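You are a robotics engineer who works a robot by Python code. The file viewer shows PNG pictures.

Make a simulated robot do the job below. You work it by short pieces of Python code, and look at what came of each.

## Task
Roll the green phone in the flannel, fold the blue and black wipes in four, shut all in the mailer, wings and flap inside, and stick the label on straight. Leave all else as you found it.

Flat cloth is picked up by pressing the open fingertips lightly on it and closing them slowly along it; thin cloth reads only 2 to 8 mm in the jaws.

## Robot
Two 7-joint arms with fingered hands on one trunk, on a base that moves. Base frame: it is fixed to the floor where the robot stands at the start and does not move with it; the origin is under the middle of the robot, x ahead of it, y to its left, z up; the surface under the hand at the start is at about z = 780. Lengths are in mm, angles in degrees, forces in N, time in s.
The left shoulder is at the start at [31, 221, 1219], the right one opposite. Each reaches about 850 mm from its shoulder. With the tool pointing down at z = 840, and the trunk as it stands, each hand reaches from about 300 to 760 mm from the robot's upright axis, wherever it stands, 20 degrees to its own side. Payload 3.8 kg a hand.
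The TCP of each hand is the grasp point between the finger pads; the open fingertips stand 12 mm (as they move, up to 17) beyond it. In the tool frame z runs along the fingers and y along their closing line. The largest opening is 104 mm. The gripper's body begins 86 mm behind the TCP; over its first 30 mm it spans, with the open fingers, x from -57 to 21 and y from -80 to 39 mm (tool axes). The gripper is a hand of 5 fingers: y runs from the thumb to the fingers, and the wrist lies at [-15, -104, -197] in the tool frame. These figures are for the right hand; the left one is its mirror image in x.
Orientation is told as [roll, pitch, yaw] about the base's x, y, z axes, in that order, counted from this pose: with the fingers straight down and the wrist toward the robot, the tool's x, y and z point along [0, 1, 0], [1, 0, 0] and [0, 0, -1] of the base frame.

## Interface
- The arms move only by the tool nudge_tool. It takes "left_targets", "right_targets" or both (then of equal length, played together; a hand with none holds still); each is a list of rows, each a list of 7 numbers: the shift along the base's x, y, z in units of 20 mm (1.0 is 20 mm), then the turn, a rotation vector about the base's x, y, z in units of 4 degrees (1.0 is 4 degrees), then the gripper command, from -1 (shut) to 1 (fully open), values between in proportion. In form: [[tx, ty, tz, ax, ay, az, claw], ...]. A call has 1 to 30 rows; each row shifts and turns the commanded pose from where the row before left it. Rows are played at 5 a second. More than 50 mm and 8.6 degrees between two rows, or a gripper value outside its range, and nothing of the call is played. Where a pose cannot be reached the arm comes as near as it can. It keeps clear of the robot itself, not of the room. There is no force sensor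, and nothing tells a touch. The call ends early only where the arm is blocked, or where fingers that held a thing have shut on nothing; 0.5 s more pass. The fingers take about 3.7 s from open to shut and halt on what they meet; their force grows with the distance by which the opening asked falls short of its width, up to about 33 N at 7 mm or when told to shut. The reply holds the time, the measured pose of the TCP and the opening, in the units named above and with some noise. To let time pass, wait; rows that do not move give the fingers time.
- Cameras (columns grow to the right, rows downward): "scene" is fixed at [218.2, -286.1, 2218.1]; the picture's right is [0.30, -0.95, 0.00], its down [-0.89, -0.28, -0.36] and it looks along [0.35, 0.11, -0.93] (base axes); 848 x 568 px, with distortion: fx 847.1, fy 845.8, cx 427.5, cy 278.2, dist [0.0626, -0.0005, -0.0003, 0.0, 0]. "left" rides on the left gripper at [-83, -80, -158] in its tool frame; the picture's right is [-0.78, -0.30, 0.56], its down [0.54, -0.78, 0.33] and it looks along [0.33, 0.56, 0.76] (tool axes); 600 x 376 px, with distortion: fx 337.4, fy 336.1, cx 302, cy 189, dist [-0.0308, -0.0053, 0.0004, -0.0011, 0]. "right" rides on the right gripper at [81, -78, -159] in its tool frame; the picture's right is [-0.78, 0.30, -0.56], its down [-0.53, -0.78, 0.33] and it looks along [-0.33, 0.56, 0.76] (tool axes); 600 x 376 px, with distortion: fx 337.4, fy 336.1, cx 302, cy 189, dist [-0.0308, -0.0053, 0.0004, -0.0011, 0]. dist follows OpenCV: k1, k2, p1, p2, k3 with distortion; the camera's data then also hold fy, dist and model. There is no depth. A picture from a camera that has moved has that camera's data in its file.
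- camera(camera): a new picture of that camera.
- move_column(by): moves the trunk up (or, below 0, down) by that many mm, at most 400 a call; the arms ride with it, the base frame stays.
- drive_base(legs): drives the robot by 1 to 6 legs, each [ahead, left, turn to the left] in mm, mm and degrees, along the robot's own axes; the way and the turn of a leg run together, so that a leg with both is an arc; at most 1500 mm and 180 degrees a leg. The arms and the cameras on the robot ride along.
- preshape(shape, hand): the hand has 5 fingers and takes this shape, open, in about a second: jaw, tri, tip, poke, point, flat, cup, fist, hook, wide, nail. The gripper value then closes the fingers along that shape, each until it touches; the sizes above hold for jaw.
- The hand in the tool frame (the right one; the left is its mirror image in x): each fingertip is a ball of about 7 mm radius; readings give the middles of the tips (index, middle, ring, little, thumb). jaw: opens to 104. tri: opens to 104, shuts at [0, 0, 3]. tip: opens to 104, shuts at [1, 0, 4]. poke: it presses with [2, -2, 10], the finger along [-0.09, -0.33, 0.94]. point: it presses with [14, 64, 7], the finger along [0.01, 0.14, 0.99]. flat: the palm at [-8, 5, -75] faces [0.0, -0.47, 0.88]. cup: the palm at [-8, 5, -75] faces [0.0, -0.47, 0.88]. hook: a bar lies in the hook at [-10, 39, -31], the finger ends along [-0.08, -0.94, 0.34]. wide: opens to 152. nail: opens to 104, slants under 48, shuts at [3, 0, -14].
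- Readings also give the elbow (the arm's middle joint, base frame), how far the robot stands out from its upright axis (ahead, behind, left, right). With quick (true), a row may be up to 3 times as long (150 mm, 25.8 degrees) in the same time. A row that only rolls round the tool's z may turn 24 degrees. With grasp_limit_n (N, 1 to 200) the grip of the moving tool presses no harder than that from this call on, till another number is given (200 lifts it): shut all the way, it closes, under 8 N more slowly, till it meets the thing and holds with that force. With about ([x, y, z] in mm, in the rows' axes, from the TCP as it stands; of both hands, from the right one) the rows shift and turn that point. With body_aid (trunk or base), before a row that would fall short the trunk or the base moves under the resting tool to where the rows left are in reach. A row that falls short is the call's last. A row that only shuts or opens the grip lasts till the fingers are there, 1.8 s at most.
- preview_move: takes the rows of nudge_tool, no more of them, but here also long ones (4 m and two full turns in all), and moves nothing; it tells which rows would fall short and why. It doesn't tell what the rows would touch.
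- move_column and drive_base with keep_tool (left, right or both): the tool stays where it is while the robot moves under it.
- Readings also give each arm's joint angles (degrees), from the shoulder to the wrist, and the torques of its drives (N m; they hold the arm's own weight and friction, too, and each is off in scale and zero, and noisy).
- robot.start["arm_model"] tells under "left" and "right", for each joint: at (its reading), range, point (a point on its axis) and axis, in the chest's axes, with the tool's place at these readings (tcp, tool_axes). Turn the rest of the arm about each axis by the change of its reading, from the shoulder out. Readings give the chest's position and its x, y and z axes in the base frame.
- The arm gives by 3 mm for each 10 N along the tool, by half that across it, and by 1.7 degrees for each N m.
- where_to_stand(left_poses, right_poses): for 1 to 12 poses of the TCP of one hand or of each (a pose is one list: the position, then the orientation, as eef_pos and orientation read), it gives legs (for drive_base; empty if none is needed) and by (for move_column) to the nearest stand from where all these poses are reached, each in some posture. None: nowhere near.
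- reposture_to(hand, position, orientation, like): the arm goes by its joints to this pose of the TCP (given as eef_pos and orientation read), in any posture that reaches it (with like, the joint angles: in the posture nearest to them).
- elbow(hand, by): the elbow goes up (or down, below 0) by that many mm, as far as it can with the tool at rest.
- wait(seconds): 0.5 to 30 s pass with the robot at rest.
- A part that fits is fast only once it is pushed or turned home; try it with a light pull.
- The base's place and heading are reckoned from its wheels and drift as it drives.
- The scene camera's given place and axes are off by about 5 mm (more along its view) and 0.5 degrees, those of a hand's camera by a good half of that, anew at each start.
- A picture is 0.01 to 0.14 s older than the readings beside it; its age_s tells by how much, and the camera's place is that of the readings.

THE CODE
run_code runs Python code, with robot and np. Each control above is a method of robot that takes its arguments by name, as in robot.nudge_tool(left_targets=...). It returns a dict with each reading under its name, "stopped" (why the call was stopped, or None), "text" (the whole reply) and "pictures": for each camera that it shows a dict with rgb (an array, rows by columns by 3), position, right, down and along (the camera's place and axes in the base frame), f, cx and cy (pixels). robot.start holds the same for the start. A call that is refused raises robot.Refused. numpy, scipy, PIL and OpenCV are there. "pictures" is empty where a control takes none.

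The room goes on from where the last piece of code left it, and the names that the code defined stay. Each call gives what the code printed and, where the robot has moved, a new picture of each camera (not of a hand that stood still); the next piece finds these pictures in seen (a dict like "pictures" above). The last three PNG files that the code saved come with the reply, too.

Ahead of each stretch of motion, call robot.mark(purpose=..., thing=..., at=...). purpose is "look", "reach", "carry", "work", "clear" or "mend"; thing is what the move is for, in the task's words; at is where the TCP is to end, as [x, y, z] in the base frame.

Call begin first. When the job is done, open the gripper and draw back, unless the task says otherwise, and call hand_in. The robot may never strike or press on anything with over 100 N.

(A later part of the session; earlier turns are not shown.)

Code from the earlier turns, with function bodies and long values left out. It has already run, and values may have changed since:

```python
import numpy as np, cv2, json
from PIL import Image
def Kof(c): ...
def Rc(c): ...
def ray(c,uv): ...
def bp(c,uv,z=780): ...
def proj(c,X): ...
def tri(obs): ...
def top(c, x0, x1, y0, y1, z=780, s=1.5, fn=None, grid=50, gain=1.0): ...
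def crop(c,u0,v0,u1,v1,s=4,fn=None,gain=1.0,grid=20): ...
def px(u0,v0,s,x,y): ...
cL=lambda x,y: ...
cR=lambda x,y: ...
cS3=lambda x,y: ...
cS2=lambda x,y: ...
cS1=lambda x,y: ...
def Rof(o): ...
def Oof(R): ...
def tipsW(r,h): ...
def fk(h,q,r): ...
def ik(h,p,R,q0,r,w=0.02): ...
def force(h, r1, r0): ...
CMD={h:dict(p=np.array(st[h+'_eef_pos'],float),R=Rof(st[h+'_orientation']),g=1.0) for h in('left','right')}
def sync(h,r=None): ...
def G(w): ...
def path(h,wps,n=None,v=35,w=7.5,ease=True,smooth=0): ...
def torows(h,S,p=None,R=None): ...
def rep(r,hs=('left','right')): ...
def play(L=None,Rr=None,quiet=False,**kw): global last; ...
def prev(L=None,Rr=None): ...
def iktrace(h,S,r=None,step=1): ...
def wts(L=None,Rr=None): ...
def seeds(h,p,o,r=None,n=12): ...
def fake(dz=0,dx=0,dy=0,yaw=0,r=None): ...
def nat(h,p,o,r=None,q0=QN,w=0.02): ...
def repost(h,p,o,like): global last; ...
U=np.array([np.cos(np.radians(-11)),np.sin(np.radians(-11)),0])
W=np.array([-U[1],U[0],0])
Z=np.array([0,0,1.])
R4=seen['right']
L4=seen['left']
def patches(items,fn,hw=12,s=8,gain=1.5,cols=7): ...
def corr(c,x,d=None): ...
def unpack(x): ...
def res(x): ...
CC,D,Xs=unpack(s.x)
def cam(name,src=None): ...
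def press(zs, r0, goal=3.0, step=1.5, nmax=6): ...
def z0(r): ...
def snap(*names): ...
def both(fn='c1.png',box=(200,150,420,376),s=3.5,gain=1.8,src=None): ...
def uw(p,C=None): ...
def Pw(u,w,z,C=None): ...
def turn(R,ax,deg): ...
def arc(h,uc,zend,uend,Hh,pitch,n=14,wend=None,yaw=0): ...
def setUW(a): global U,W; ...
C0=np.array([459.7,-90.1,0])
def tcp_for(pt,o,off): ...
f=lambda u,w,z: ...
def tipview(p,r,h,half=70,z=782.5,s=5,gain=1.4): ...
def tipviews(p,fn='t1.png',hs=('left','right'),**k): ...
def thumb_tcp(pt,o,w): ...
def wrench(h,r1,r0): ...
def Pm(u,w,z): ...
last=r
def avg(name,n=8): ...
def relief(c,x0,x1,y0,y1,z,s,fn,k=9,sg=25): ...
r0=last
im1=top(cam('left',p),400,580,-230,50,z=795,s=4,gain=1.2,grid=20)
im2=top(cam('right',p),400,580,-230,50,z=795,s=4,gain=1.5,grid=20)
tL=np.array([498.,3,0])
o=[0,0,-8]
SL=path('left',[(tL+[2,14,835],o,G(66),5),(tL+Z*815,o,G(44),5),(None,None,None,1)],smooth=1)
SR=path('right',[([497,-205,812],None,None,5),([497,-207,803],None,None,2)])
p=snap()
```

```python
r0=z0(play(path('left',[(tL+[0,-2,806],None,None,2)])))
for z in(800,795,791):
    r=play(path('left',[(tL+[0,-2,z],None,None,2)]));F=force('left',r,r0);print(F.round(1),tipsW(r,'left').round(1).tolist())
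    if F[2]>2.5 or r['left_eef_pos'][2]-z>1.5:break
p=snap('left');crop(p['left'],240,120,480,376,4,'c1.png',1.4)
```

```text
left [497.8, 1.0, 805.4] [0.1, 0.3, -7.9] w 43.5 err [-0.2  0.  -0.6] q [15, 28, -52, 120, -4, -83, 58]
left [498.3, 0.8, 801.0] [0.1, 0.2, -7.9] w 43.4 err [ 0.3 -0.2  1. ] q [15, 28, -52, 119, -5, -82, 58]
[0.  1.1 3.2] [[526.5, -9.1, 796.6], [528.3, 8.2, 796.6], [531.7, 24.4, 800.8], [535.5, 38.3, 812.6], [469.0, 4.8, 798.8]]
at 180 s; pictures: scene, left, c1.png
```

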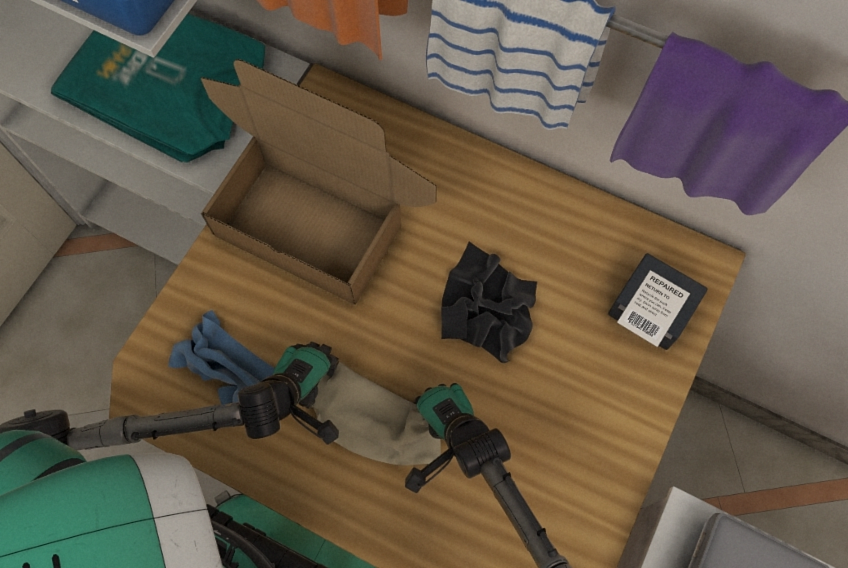

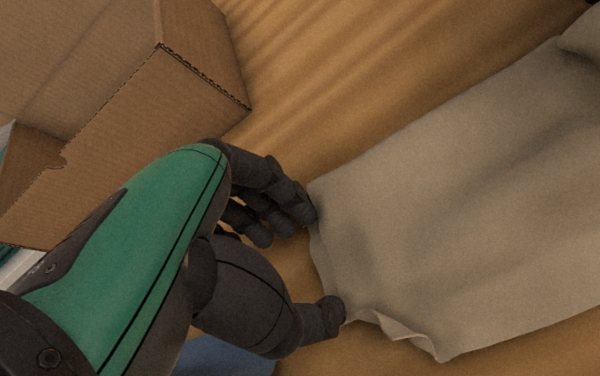

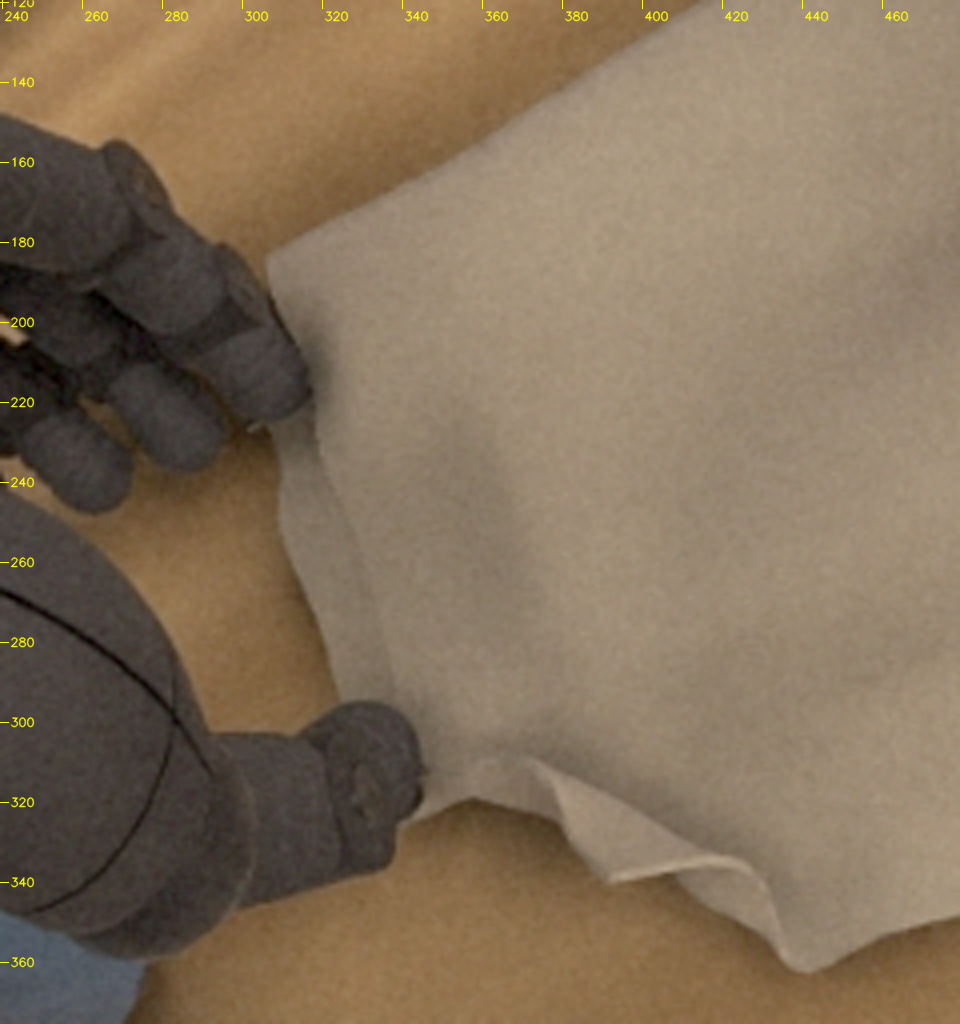

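```python
setUW(-8.5)
robot.mark(purpose='mend',thing='flannel',at=[500,15,801])
s0=np.array([491.,-45,0]);o=[0,-1.5,-8.5]
SR=path('right',[(None,None,G(30),5),([495,-215,835],None,G(45),2),([490,-300,880],[0,0,40],None,4)])
SL=path('left',[(tL+[0,-2,815],None,None,2),(tL+[-3,-12,817],o,G(36),3),(s0+Z*815,None,None,4),(s0+Z*808,None,None,2)],smooth=1)
r0=z0(play(SL,SR))
r=press({'left':802},r0,goal=2,step=1,nmax=3);zc=CMD['left']['p'][2]
a=snap()
for k in(15,30):
    r=play(path('left',[(s0+k*W+Z*zc,None,None,3)]));print(k,force('left',r,r0).round(1))
p=snap()
Image.fromarray(np.vstack([top(cam('scene',x),400,580,-250,70,z=792,s=3.6,gain=1.3,grid=20) for x in(a,p)])).save('t1.png')
```

```text
left [491.8, -45.1, 807.8] [-0.1, -1.5, -8.4] w 36.9 err [ 0.8 -0.1 -0.2] q [18, 21, -56, 116, -10, -85, 60]
right [490.4, -300.8, 878.9] [-0.2, -0.2, 40.1] w 43.8 err [ 0.4 -0.8 -1.1] q [72, 80, -91, 116, 86, -35, -17]
left 802 e 1.5 F [0.4 0.4 2.5]
left [493.1, -31.7, 803.8] [-0.3, -1.4, -8.4] w 35.1 err [-0.1 -1.5  1.8] q [16, 24, -55, 117, -9, -83, 60]
15 [ 0.4 -4.2  1.6]
left [495.4, -15.7, 802.2] [-0.1, -1.5, -8.4] w 29.7 err [-0.  -0.4  0.2] q [15, 26, -54, 118, -8, -82, 59]
30 [-0.7 -1.2  0.6]
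at 186 s; pictures: scene, right, left, t1.png
```

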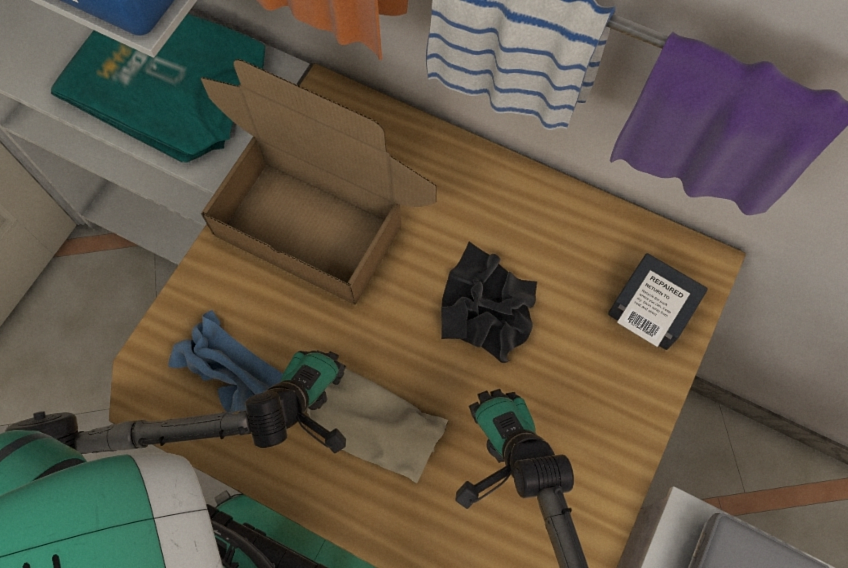

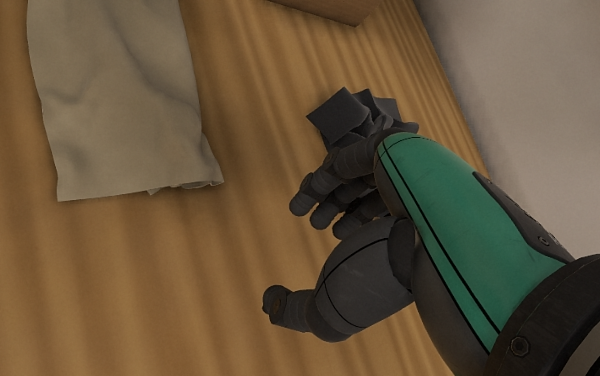

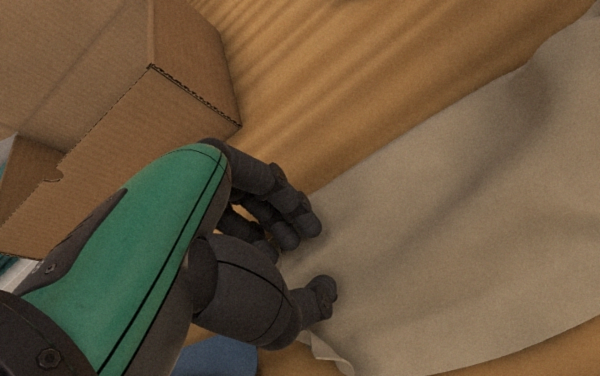

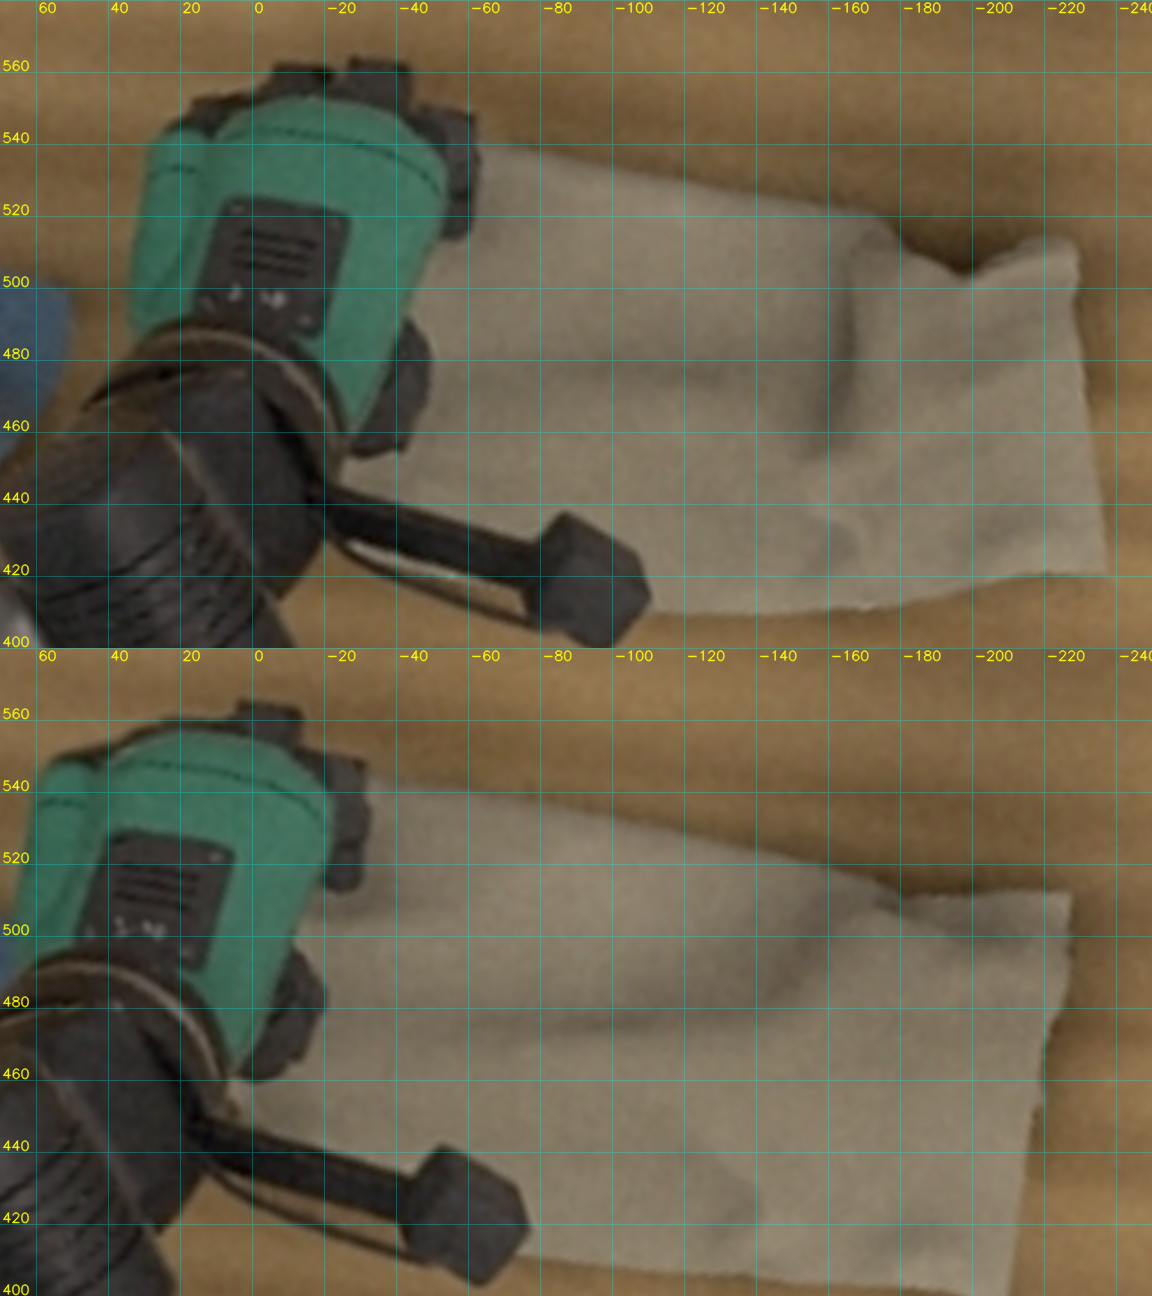

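```python
robot.mark(purpose='look',thing='phone in the flannel',at=[535,75,845])
r=play(path('left',[(CMD['left']['p']+Z*22,None,G(36),2),([535,75,845],[0,-12,-85],None,10)],smooth=1))
p=snap();A={n:avg(n,6) for n in('scene',)}
top(cam('scene',p),380,580,-260,80,z=792,s=3.6,fn='t1.png',gain=1.3,grid=20)
crop(p['left'],280,0,600,376,3.4,'c1.png',1.3)
```

```text
left [535.5, 73.6, 845.5] [0.2, -11.7, -85.1] w 34.5 err [ 0.5 -1.4  0.5] q [35, 61, -54, 107, 98, -45, -55]
at 189 s; pictures: scene, left, t1.png, c1.png
```

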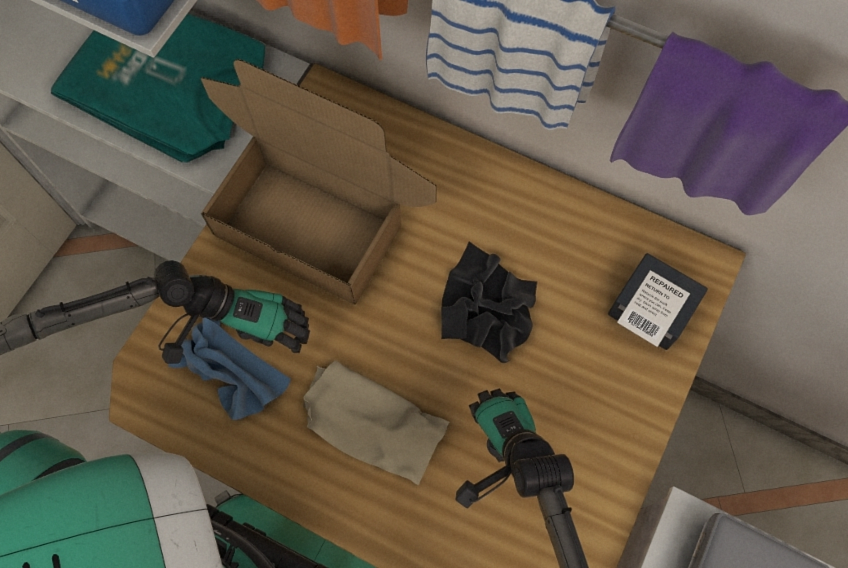

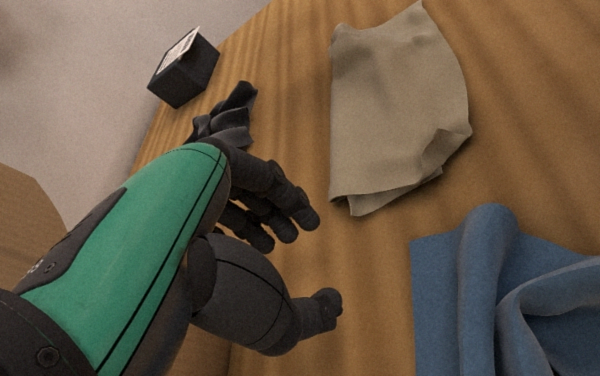

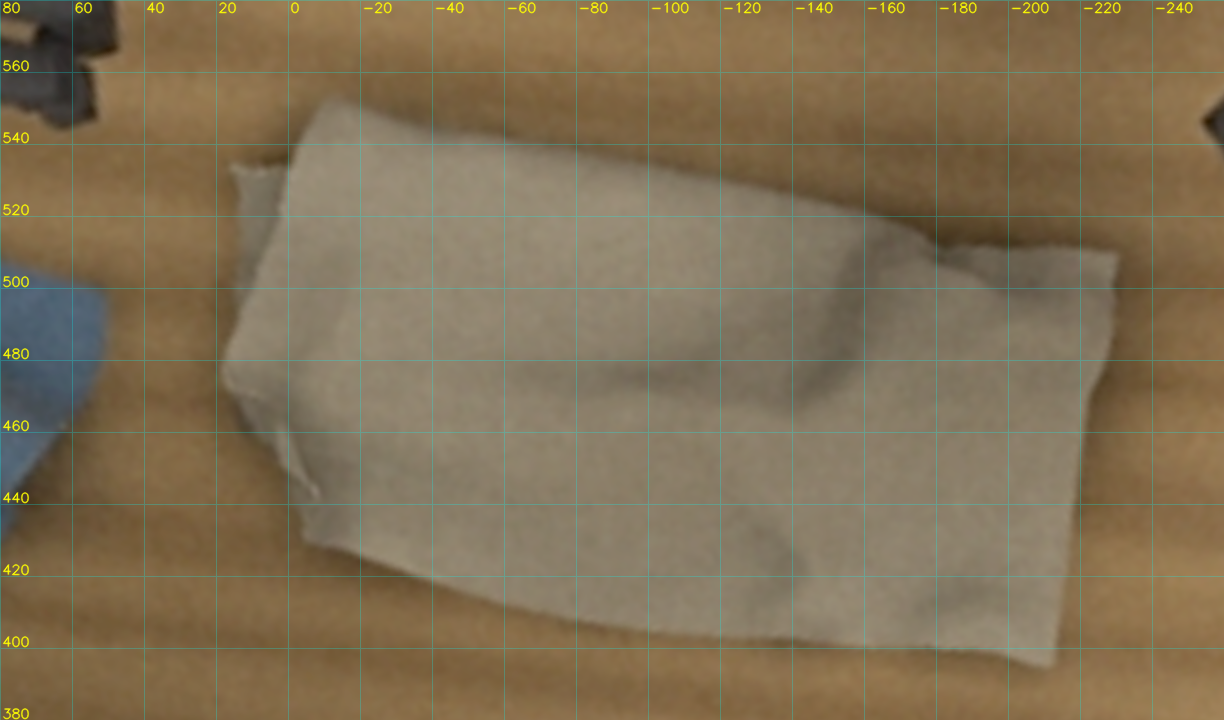

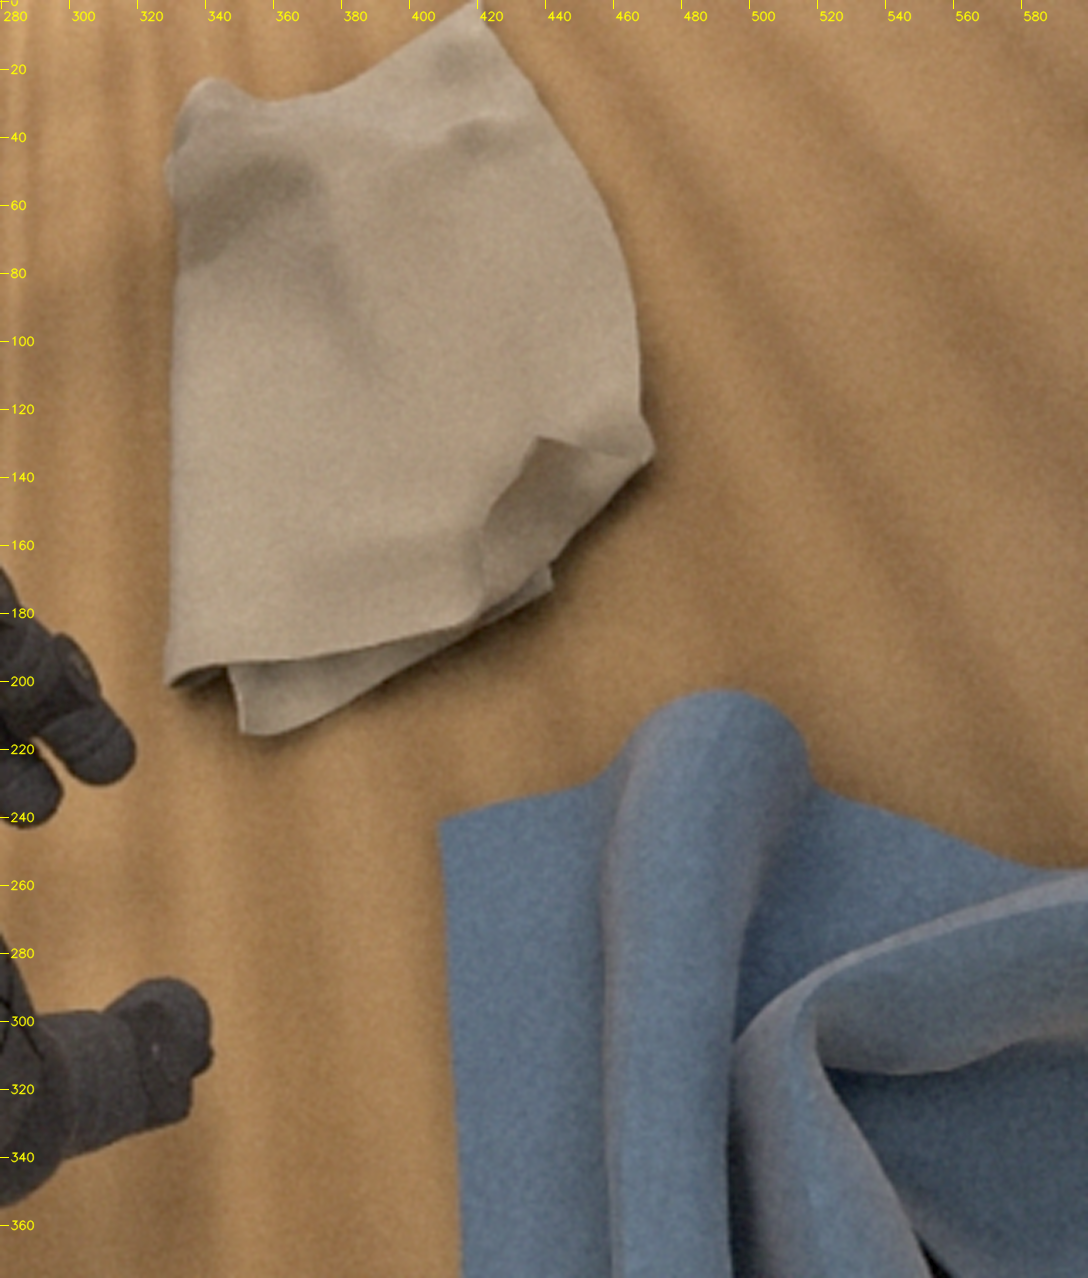

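```python
ql=np.array([20,30,-55,125,0,-85,58.])
for dx in(-100,-150):
    f=fake(0,dx,20)
    for y in(-60,20,80):
        nat('left',[288+y*.174-6,y,786],[0,-12,-10],f,ql)
im1=top(corr(R4,CC['R']),230,360,-180,60,z=781.3,s=5,gain=1.6,grid=20);im2=top(corr(L4,CC['L']),230,360,-180,60,z=781.3,s=5,gain=1.3,grid=20)
Image.fromarray(np.vstack([im1,im2])).save('t1.png')
```

```text
left [271.56, -60, 786] [0, -12, -10] [11.0, 21.0, -78.0, 118.0, -37.0, -88.0, 77.0] 0.0 0.0 elbow [123. 308. 938.] wrist [133. -20. 957.]
left [285.48, 20, 786] [0, -12, -10] [6.0, 37.0, -72.0, 128.0, -36.0, -81.0, 78.0] 0.0 0.0 elbow [112. 387. 968.] wrist [147.  60. 957.]
left [295.92, 80, 786] [0, -12, -10] [1.0, 49.0, -66.0, 134.0, -33.0, -74.0, 81.0] 0.0 0.0 elbow [ 106.  441. 1008.] wrist [158. 120. 957.]
left [271.56, -60, 786] [0, -12, -10] [14.0, 21.0, -73.0, 115.0, -31.0, -83.0, 74.0] 0.0 0.0 elbow [ 92. 306. 941.] wrist [133. -20. 957.]
left [285.48, 20, 786] [0, -12, -10] [9.0, 36.0, -66.0, 125.0, -28.0, -77.0, 74.0] 0.0 0.0 elbow [ 79. 382. 968.] wrist [147.  60. 957.]
left [295.92, 80, 786] [0, -12, -10] [5.0, 48.0, -60.0, 130.0, -25.0, -70.0, 77.0] 0.0 0.0 elbow [  70.  434. 1004.] wrist [158. 120. 957.]
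at 189 s; pictures: t1.png
```

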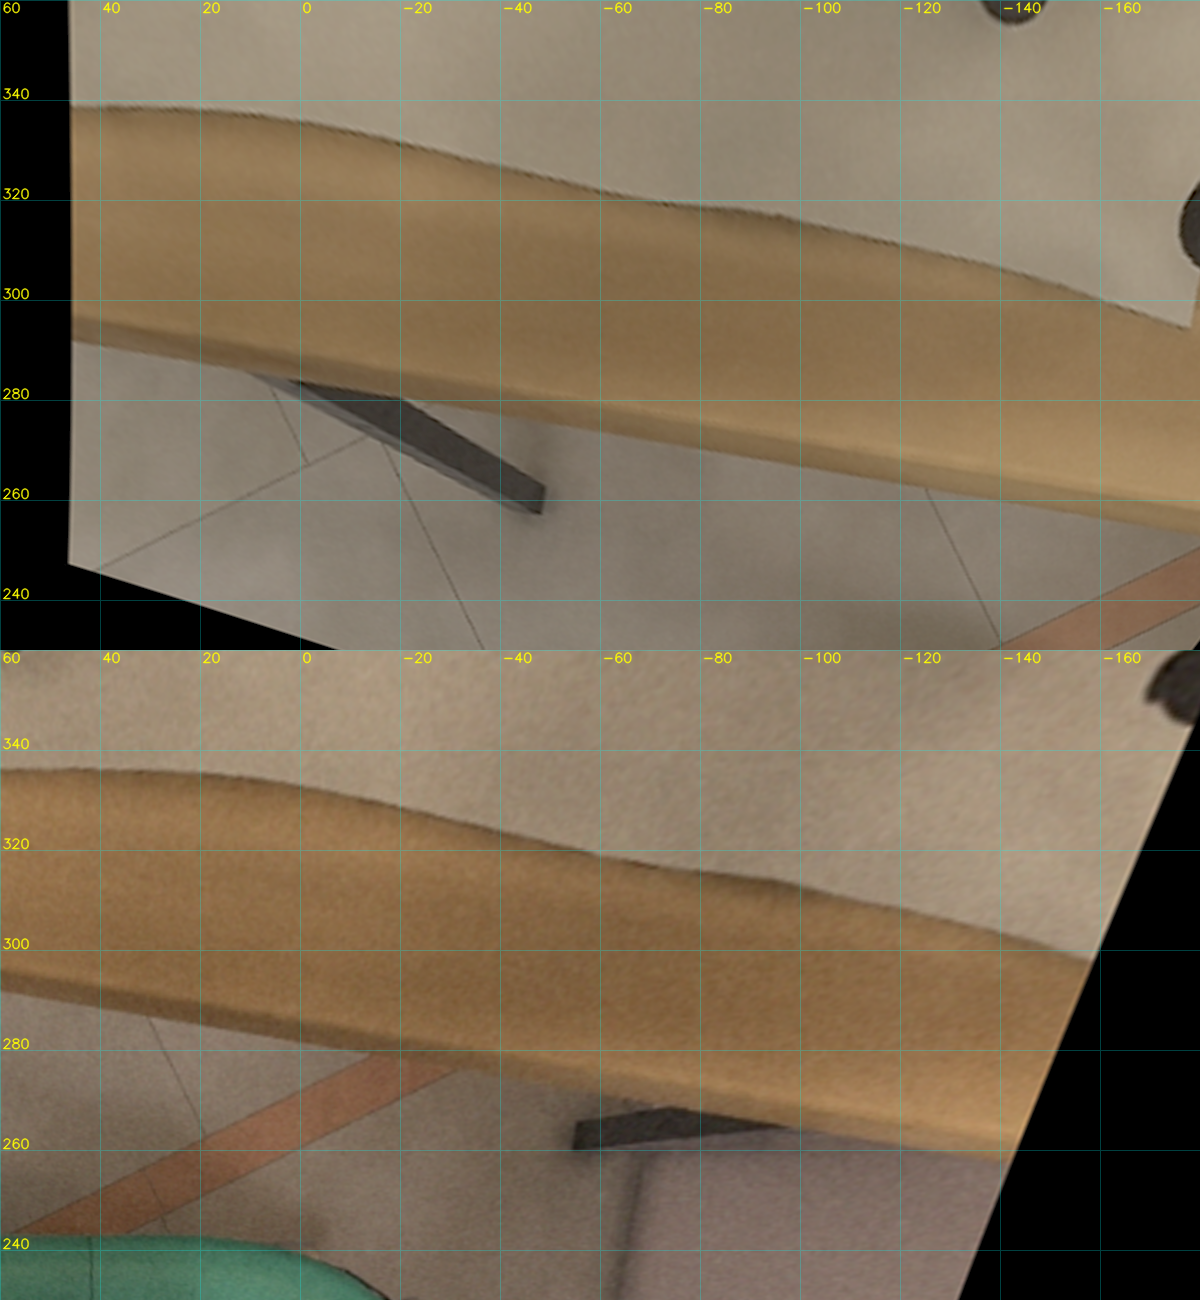

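```python
import inspect
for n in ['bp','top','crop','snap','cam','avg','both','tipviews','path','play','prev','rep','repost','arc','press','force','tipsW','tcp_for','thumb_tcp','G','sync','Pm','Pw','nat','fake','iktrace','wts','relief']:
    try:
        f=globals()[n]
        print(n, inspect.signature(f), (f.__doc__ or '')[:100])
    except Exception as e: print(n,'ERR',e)
print(CMD)
print({k:v for k,v in last.items() if k not in('pictures','text')})
from PIL import Image
for n in ['scene','left','right']:
    r=robot.camera(camera=n)
    Image.fromarray(r['pictures'][n]['rgb']).resize((r['pictures'][n]['rgb'].shape[1]*3//2,r['pictures'][n]['rgb'].shape[0]*3//2)).save(f'/tmp/{n}.png')
import os; print(os.getcwd())
```

```text
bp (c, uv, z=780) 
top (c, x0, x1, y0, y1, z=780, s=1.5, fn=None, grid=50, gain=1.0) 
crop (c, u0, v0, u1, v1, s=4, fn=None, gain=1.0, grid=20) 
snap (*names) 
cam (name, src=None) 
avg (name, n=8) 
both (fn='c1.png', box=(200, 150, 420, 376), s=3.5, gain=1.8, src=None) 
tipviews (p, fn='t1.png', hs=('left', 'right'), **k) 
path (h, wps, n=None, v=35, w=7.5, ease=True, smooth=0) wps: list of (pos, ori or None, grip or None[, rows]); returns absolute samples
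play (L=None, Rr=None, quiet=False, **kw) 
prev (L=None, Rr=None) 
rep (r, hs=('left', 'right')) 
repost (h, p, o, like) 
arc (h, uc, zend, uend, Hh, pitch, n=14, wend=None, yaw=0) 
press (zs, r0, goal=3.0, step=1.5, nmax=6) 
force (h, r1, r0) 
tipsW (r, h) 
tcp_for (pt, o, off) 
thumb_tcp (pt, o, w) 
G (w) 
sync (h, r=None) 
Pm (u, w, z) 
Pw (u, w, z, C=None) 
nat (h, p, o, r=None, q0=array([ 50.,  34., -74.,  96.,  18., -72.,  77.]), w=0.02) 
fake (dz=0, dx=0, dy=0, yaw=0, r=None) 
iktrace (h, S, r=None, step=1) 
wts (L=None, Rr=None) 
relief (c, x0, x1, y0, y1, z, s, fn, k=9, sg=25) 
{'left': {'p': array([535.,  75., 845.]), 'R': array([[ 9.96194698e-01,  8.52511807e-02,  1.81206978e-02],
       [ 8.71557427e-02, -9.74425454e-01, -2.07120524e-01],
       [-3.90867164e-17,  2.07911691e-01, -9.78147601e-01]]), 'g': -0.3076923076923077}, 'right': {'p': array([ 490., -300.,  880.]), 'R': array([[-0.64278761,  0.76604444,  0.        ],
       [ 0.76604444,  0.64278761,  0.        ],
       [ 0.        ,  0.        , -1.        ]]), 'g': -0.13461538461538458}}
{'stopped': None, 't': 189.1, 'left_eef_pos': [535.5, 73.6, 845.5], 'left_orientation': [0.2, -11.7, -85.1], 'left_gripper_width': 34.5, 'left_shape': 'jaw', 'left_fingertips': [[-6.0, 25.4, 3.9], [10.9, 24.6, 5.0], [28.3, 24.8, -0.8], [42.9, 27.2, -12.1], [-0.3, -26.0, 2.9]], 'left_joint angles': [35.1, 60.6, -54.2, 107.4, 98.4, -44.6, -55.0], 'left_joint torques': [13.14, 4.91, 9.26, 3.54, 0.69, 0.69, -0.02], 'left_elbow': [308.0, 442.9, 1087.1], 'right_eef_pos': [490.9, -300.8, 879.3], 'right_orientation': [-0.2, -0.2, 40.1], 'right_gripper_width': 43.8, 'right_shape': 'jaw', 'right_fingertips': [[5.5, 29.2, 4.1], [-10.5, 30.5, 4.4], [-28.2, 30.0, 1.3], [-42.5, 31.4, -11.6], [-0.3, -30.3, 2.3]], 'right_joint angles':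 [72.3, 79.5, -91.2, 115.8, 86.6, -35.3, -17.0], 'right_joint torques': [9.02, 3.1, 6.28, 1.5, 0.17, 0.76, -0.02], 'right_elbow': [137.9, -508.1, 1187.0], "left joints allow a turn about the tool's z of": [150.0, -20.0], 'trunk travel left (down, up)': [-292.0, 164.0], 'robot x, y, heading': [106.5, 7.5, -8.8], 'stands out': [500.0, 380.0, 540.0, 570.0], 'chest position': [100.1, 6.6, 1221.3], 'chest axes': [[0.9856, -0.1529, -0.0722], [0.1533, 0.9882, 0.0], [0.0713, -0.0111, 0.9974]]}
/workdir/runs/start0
at 189 s; pictures: scene.png, left.png, right.png
```

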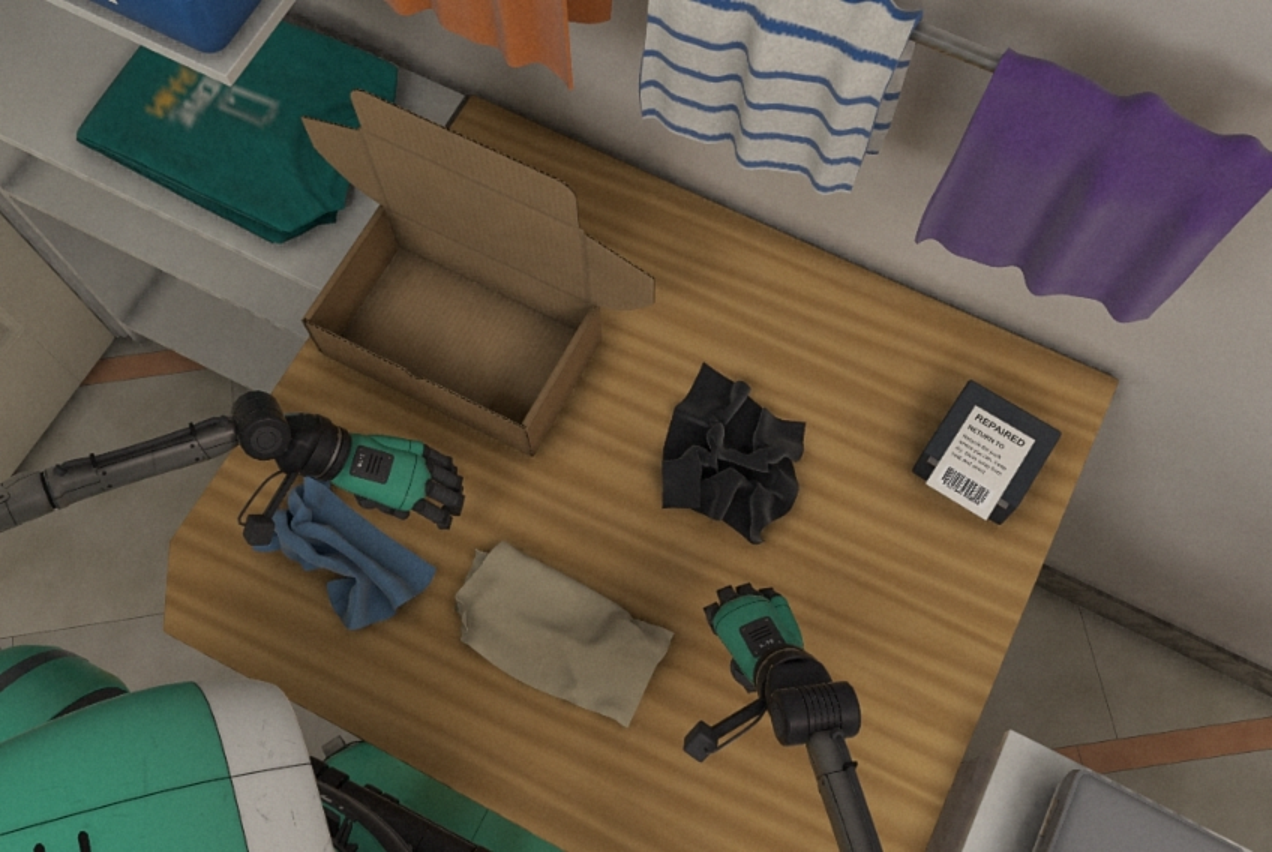

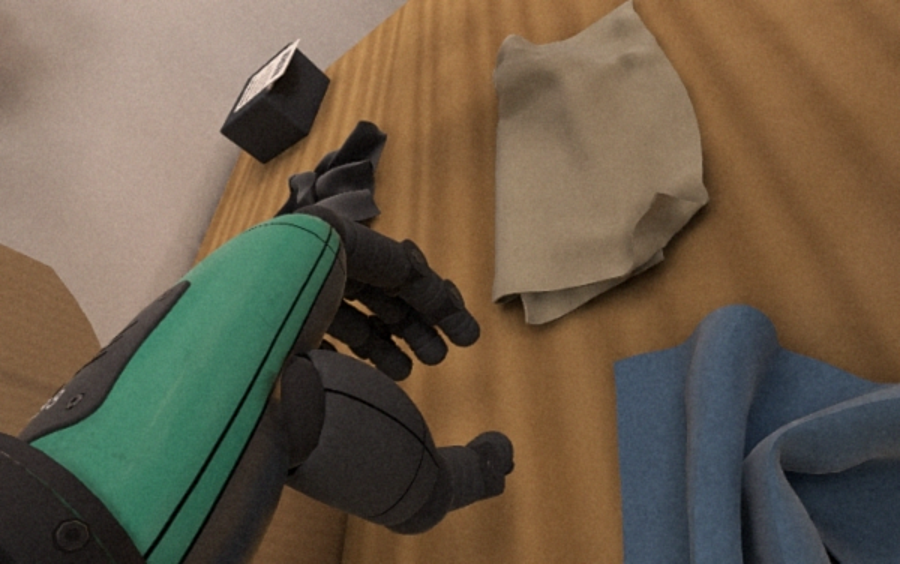

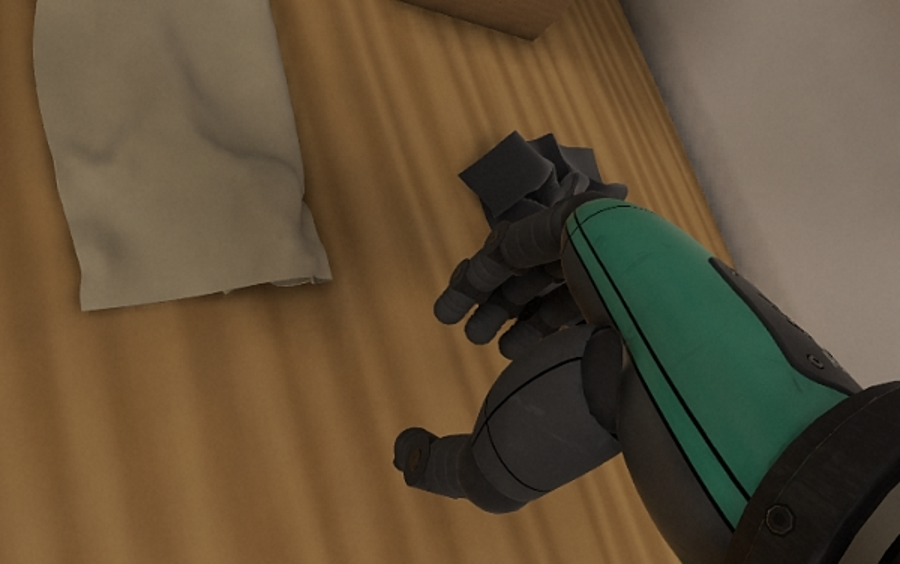

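```python
setUW(-9.7); print(U,W,C0)
```

```text
[ 0.98570347 -0.16848938  0.        ] [0.16848938 0.98570347 0.        ] [459.7 -90.1   0. ]
at 189 s; pictures: none, as the robot has not moved
```

```python
def A(u,w,z): return u*U+w*W+np.array([0,0,z])
def toA(p): p=np.array(p,float); return np.array([p@U,p@W,p[2]]).round(1)
print(toA([495,-87,0]))
for back in (100,150,200):
    f=fake(0,-back*np.cos(np.radians(8.8)),back*np.sin(np.radians(8.8)))
    print('back',back,np.round(f['chest position']))
    nat('left',A(502,2,793).round(),[0,0,-9.7],f)
    nat('left',A(292,2,797).round(),[0,-14,-9.7],f)
    for o in ([0,-20,75],[0,-20,60],[0,-20,45]):
        nat('right',A(262,-67,800).round(),o,f)
print(wts([[*A(502,2,793),0,0,-9.7],[*A(292,2,797),0,-14,-9.7]],[[*A(262,-67,800),0,-20,70]]))
print(robot.start['arm_model']['right'])
```

```text
[502.6  -2.4   0. ]
back 100 [1.000e+00 2.200e+01 1.221e+03]
left [495. -83. 793.] [0, 0, -9.7] [52.0, 18.0, -79.0, 89.0, 15.0, -73.0, 74.0] 0.0 0.0 elbow [ 299.  262. 1032.] wrist [395. -51. 990.]
left [288. -47. 797.] [0, -14, -9.7] [35.0, 25.0, -98.0, 121.0, -23.0, -97.0, 94.0] 0.0 0.0 elbow [228. 311. 981.] wrist [144.  -7. 963.]
right [ 247. -110.  800.] [0, -20, 75] [-13.0, 56.0, -26.0, 123.0, 92.0, -43.0, -72.0] 0.0 0.0 elbow [ -54. -432. 1046.] wrist [ 219. -274.  950.]
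right [ 247. -110.  800.] [0, -20, 60] [50.0, 75.0, -103.0, 129.0, -8.0, -1.0, 49.0] 0.0 0.0 elbow [  33. -485. 1143.] wrist [ 177. -261.  950.]
right [ 247. -110.  800.] [0, -20, 45] [23.0, 75.0, -81.0, 133.0, -35.0, -17.0, 75.0] 0.0 0.0 elbow [ 1.000e+00 -4.800e+02  1.123e+03] wrist [ 140. -238.  950.]
back 150 [ -48.   30. 1221.]
left [495. -83. 793.] [0, 0, -9.7] [56.0, 13.0, -77.0, 77.0, 19.0, -67.0, 69.0] 0.0 0.0 elbow [ 260.  245. 1043.] wrist [395. -51. 990.]
left [288. -47. 797.] [0, -14, -9.7] [39.0, 26.0, -93.0, 117.0, -18.0, -91.0, 92.0] 0.0 0.0 elbow [194. 317. 991.] wrist [144.  -7. 963.]
right [ 247. -110.  800.] [0, -20, 75] [-4.0, 48.0, -25.0, 115.0, 91.0, -52.0, -71.0] 0.0 0.0 elbow [ -78. -402. 1013.] wrist [ 219. -274.  950.]
right [ 247. -110.  800.] [0, -20, 60] [17.0, 69.0, -60.0, 122.0, 90.0, -16.0, -52.0] 0.1 0.0 elbow [ -40. -461. 1096.] wrist [ 177. -261.  950.]
right [ 247. -110.  800.] [0, -20, 45] [31.0, 72.0, -81.0, 128.0, -15.0, -13.0, 61.0] 0.0 0.0 elbow [ -27. -469. 1114.] wrist [ 140. -238.  950.]
back 200 [ -98.   37. 1221.]
left [495. -83. 793.] [0, 0, -9.7] [59.0, 7.0, -75.0, 61.0, 22.0, -61.0, 63.0] 0.0 0.0 elbow [ 219.  220. 1057.] wrist [395. -51. 990.]
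left [288. -47. 797.] [0, -14, -9.7] [42.0, 25.0, -89.0, 111.0, -13.0, -85.0, 89.0] 0.0 0.0 elbow [ 158.  320. 1000.] wrist [144.  -7. 963.]
right [ 247. -110.  800.] [0, -20, 75] [5.0, 42.0, -26.0, 106.0, 90.0, -58.0, -72.0] 0.0 0.0 elbow [ -92. -375.  993.] wrist [ 219. -274.  950.]
right [ 247. -110.  800.] [0, -20, 60] [9.0, 57.0, -42.0, 114.0, 89.0, -30.0, -55.0] 0.0 0.0 elbow [ -91. -425. 1047.] wrist [ 177. -261.  950.]
right [ 247. -110.  800.] [0, -20, 45] [45.0, 68.0, -89.0, 121.0, -2.0, -11.0, 54.0] 0.0 0.0 elbow [ -42. -457. 1114.] wrist [ 140. -238.  950.]
([[-75.0, 0.0, 0.0]], 0.0)
{'at': [28.04, 137.58, -60.7, 128.31, -42.72, 10.54, 153.49], 'range': [[-66.0, 170.0], [-23.0, 147.0], [-147.0, 147.0], [2.0, 144.0], [-164.0, 164.0], [-115.0, 115.0], [-172.0, 172.0]], 'point': [[39.8, -151.9, 0.3], [39.8, -220.9, 0.3], [9.4, -280.0, 57.4], [-40.6, -436.9, 182.0], [45.3, -473.5, 125.6], [217.2, -493.0, -15.0], [253.5, -493.3, -56.4]], 'axis': [[0.0, -1.0, 0.0001], [-0.8826, -0.0001, -0.4702], [-0.3471, -0.6745, 0.6516], [0.6145, 0.3614, 0.7013], [0.7711, -0.0871, -0.6307], [0.3382, 0.8953, 0.2899], [0.6594, -0.0057, -0.7518]], 'slides': [False, False, False, False, False, False, False], 'tcp': [336.1, -479.3, -204.0], 'tool_axes': [[0.003, 1.0, -0.005], [0.9972, -0.0026, 0.0742], [0.0742, -0.0052, -0.9972]]}
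at 189 s; pictures: scene
```

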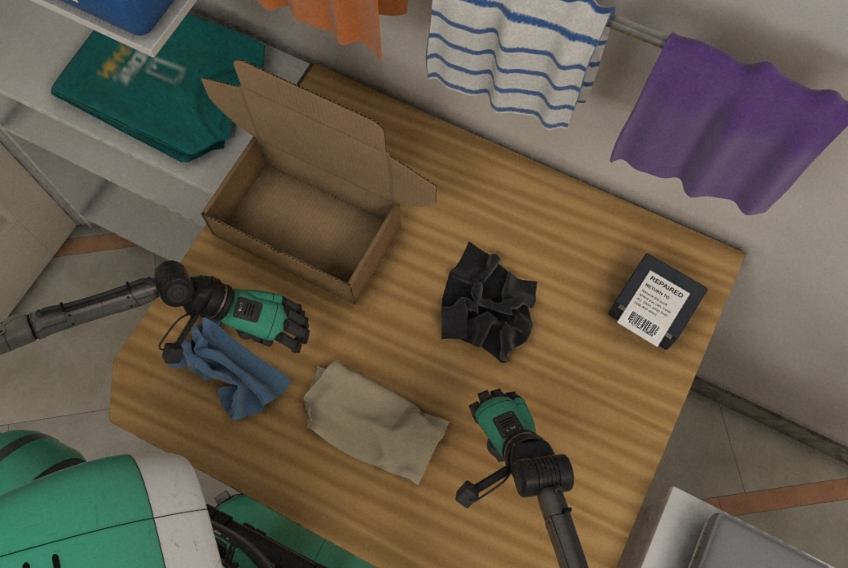

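```python
robot.mark(purpose='reach',thing='green phone rolled in the flannel',at=A(502,2,815).round().tolist())
r=robot.drive_base(legs=[[-150,0,0]],keep_tool='left');last=r
print(r['stopped'],r['robot x, y, heading']);rep(r)
sync('left');sync('right')
S=path('left',[(A(505,30,850),[0,-4,-35],G(96),7),(A(503,0,822),[0,-1,-9.7],G(98),4)],smooth=1)
iktrace('left',S,step=2)
prev(S)
```

```text
None [-35.7, 27.7, -8.9]
left [537.8, 72.8, 845.3] [0.1, -12.1, -85.3] w 34.5 err [ 2.8 -2.2  0.3] q [52, 36, -53, 66, 102, -60, -70]
right [344.8, -278.8, 879.4] [-0.2, -0.2, 40.1] w 43.8 err [-145.2   21.2   -0.6] q [72, 80, -91, 116, 87, -35, -17]
0 [533.  54. 846.] [ -0. -11. -78.] [ 51.  37. -55.  74.  96. -53. -57.] 0.0 0.0 elbow [ 242.  367. 1062.]
2 [523.  18. 847.] [ -1.  -9. -64.] [ 50.  37. -59.  84.  75. -44. -24.] 0.0 0.0 elbow [ 239.  367. 1058.]
4 [513. -19. 849.] [ -1.  -6. -49.] [ 48.  32. -59.  90.  48. -49.   8.] 0.0 0.0 elbow [ 238.  344. 1041.]
6 [504. -53. 848.] [ -0.  -4. -35.] [ 46.  24. -59.  91.  28. -59.  31.] 0.0 0.0 elbow [ 238.  305. 1024.]
8 [499. -70. 836.] [ -0.  -2. -22.] [ 45.  17. -59.  87.  16. -67.  45.] 0.0 0.0 elbow [ 235.  271. 1013.]
10 [496. -85. 822.] [ -0.  -1. -10.] [ 45.  10. -60.  82.   8. -74.  57.] 0.0 0.0 elbow [ 231.  235. 1007.]
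every row is in reach
left fingertips at the last pose, as now bent (base frame): [[520.0, -94.0, 819.0], [523.0, -78.0, 819.0], [526.0, -61.0, 823.0], [530.0, -46.0, 835.0], [471.0, -80.0, 819.0]]
at 193 s; pictures: scene, right
```

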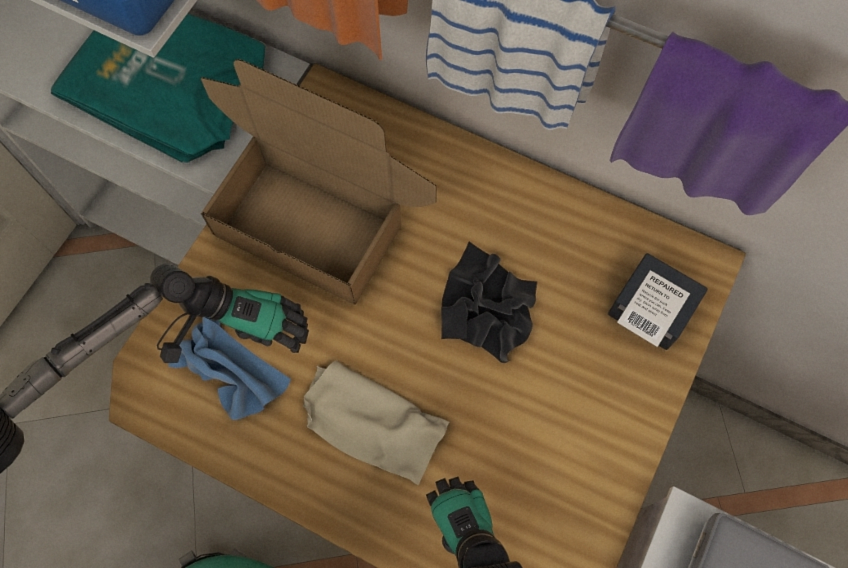

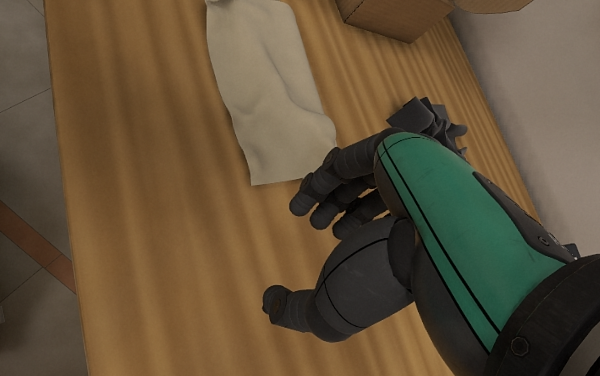

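```python
r=play(S,None,grasp_limit_n=6)
s=snap()
cl,cr,cs=cam('left',s),cam('right',s),cam('scene',s)
a=top(cl,380,600,-260,40,785,2.5,None,20,1.5);b=top(cr,380,600,-260,40,785,2.5,None,20,1.5)
print(type(a))
Image.fromarray(np.vstack([np.array(a),np.array(b)])).save('t1.png')
print(tipsW(r,'left').round(1))
```

```text
left [495.6, -84.5, 822.2] [-0.2, -1.1, -9.4] w 97.6 err [-0.2  0.3  0.2] q [48, 12, -64, 82, 11, -74, 61]
<class 'numpy.ndarray'>
[[ 550.  -100.   819.3]
 [ 551.7  -83.   819. ]
 [ 555.7  -66.6  822.9]
 [ 555.9  -50.7  841.4]
 [ 439.2  -75.3  819.4]]
at 196 s; pictures: scene, left, t1.png
```

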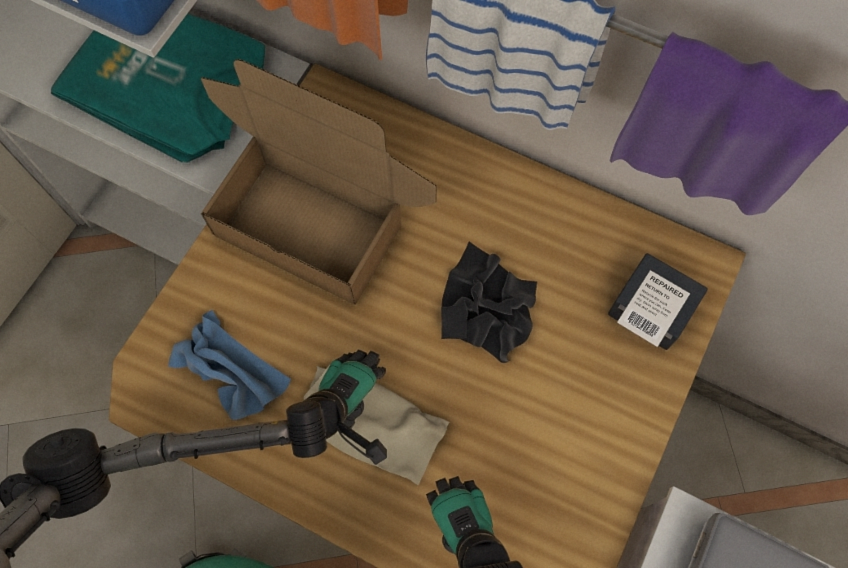

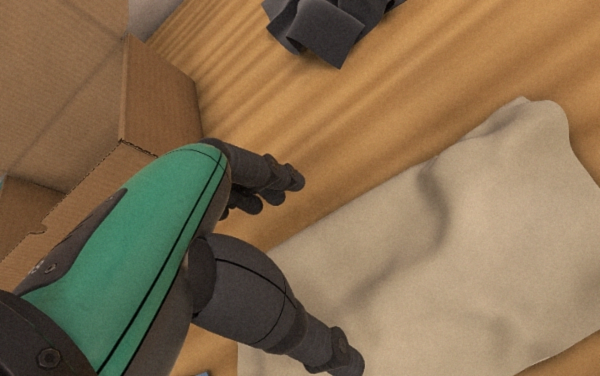

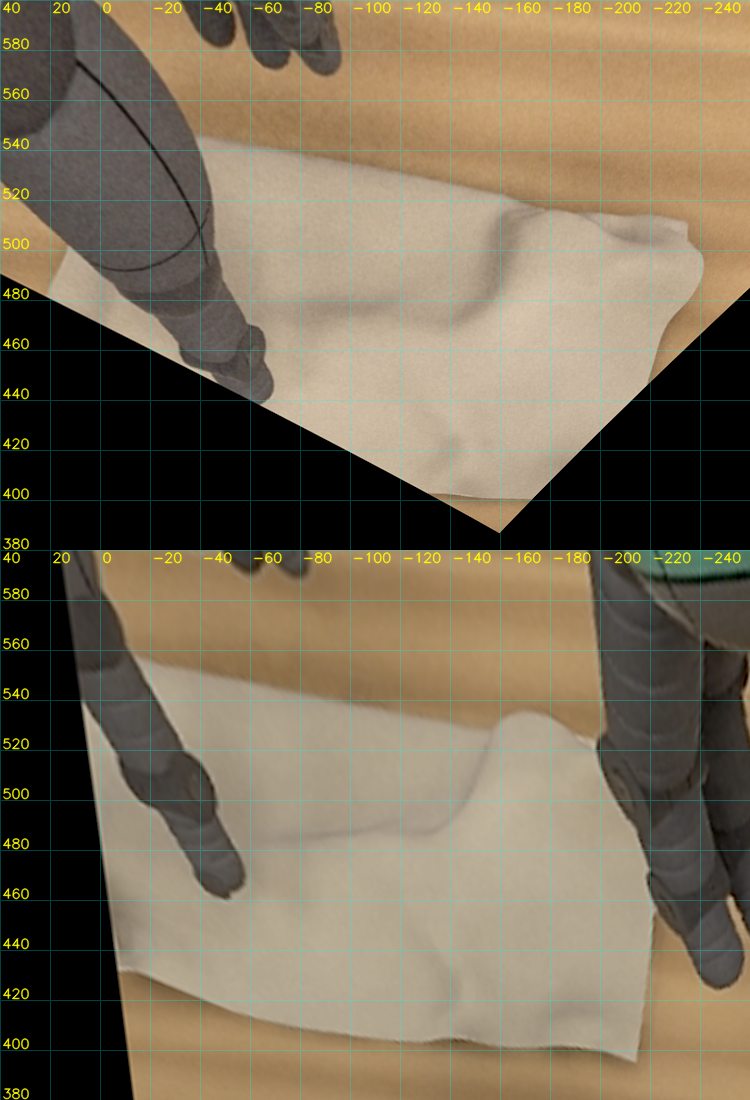

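```python
cl=avg('left',6);cr=avg('right',6)
crop(cl,180,120,420,376,4,'c1.png',1.8)
crop(cr,100,0,360,140,4,'c2.png',1.8)
R=Rof(last['left_orientation']);p=np.array(last['left_eef_pos'])
for q in tipsW(last,'left'): print(proj(cl,q),proj(cr,q))
```

```text
code2:53: RuntimeWarning: invalid value encountered in power
  if gain!=1: im=(255*(im/255.)**(1/gain)).astype(np.uint8)
code2:53: RuntimeWarning: invalid value encountered in cast
  if gain!=1: im=(255*(im/255.)**(1/gain)).astype(np.uint8)
[294.7825919  180.54367443] [335.05076639  54.8081421 ]
[275.9490714 195.494505 ] [329.82562664  42.61090588]
[253.58388155 204.88132368] [328.398082    28.85799598]
[218.16320566 211.16290148] [332.63924528   6.27297263]
[347.78848054 365.73102044] [248.44987944  31.74597402]
at 196 s; pictures: c1.png, c2.png
```

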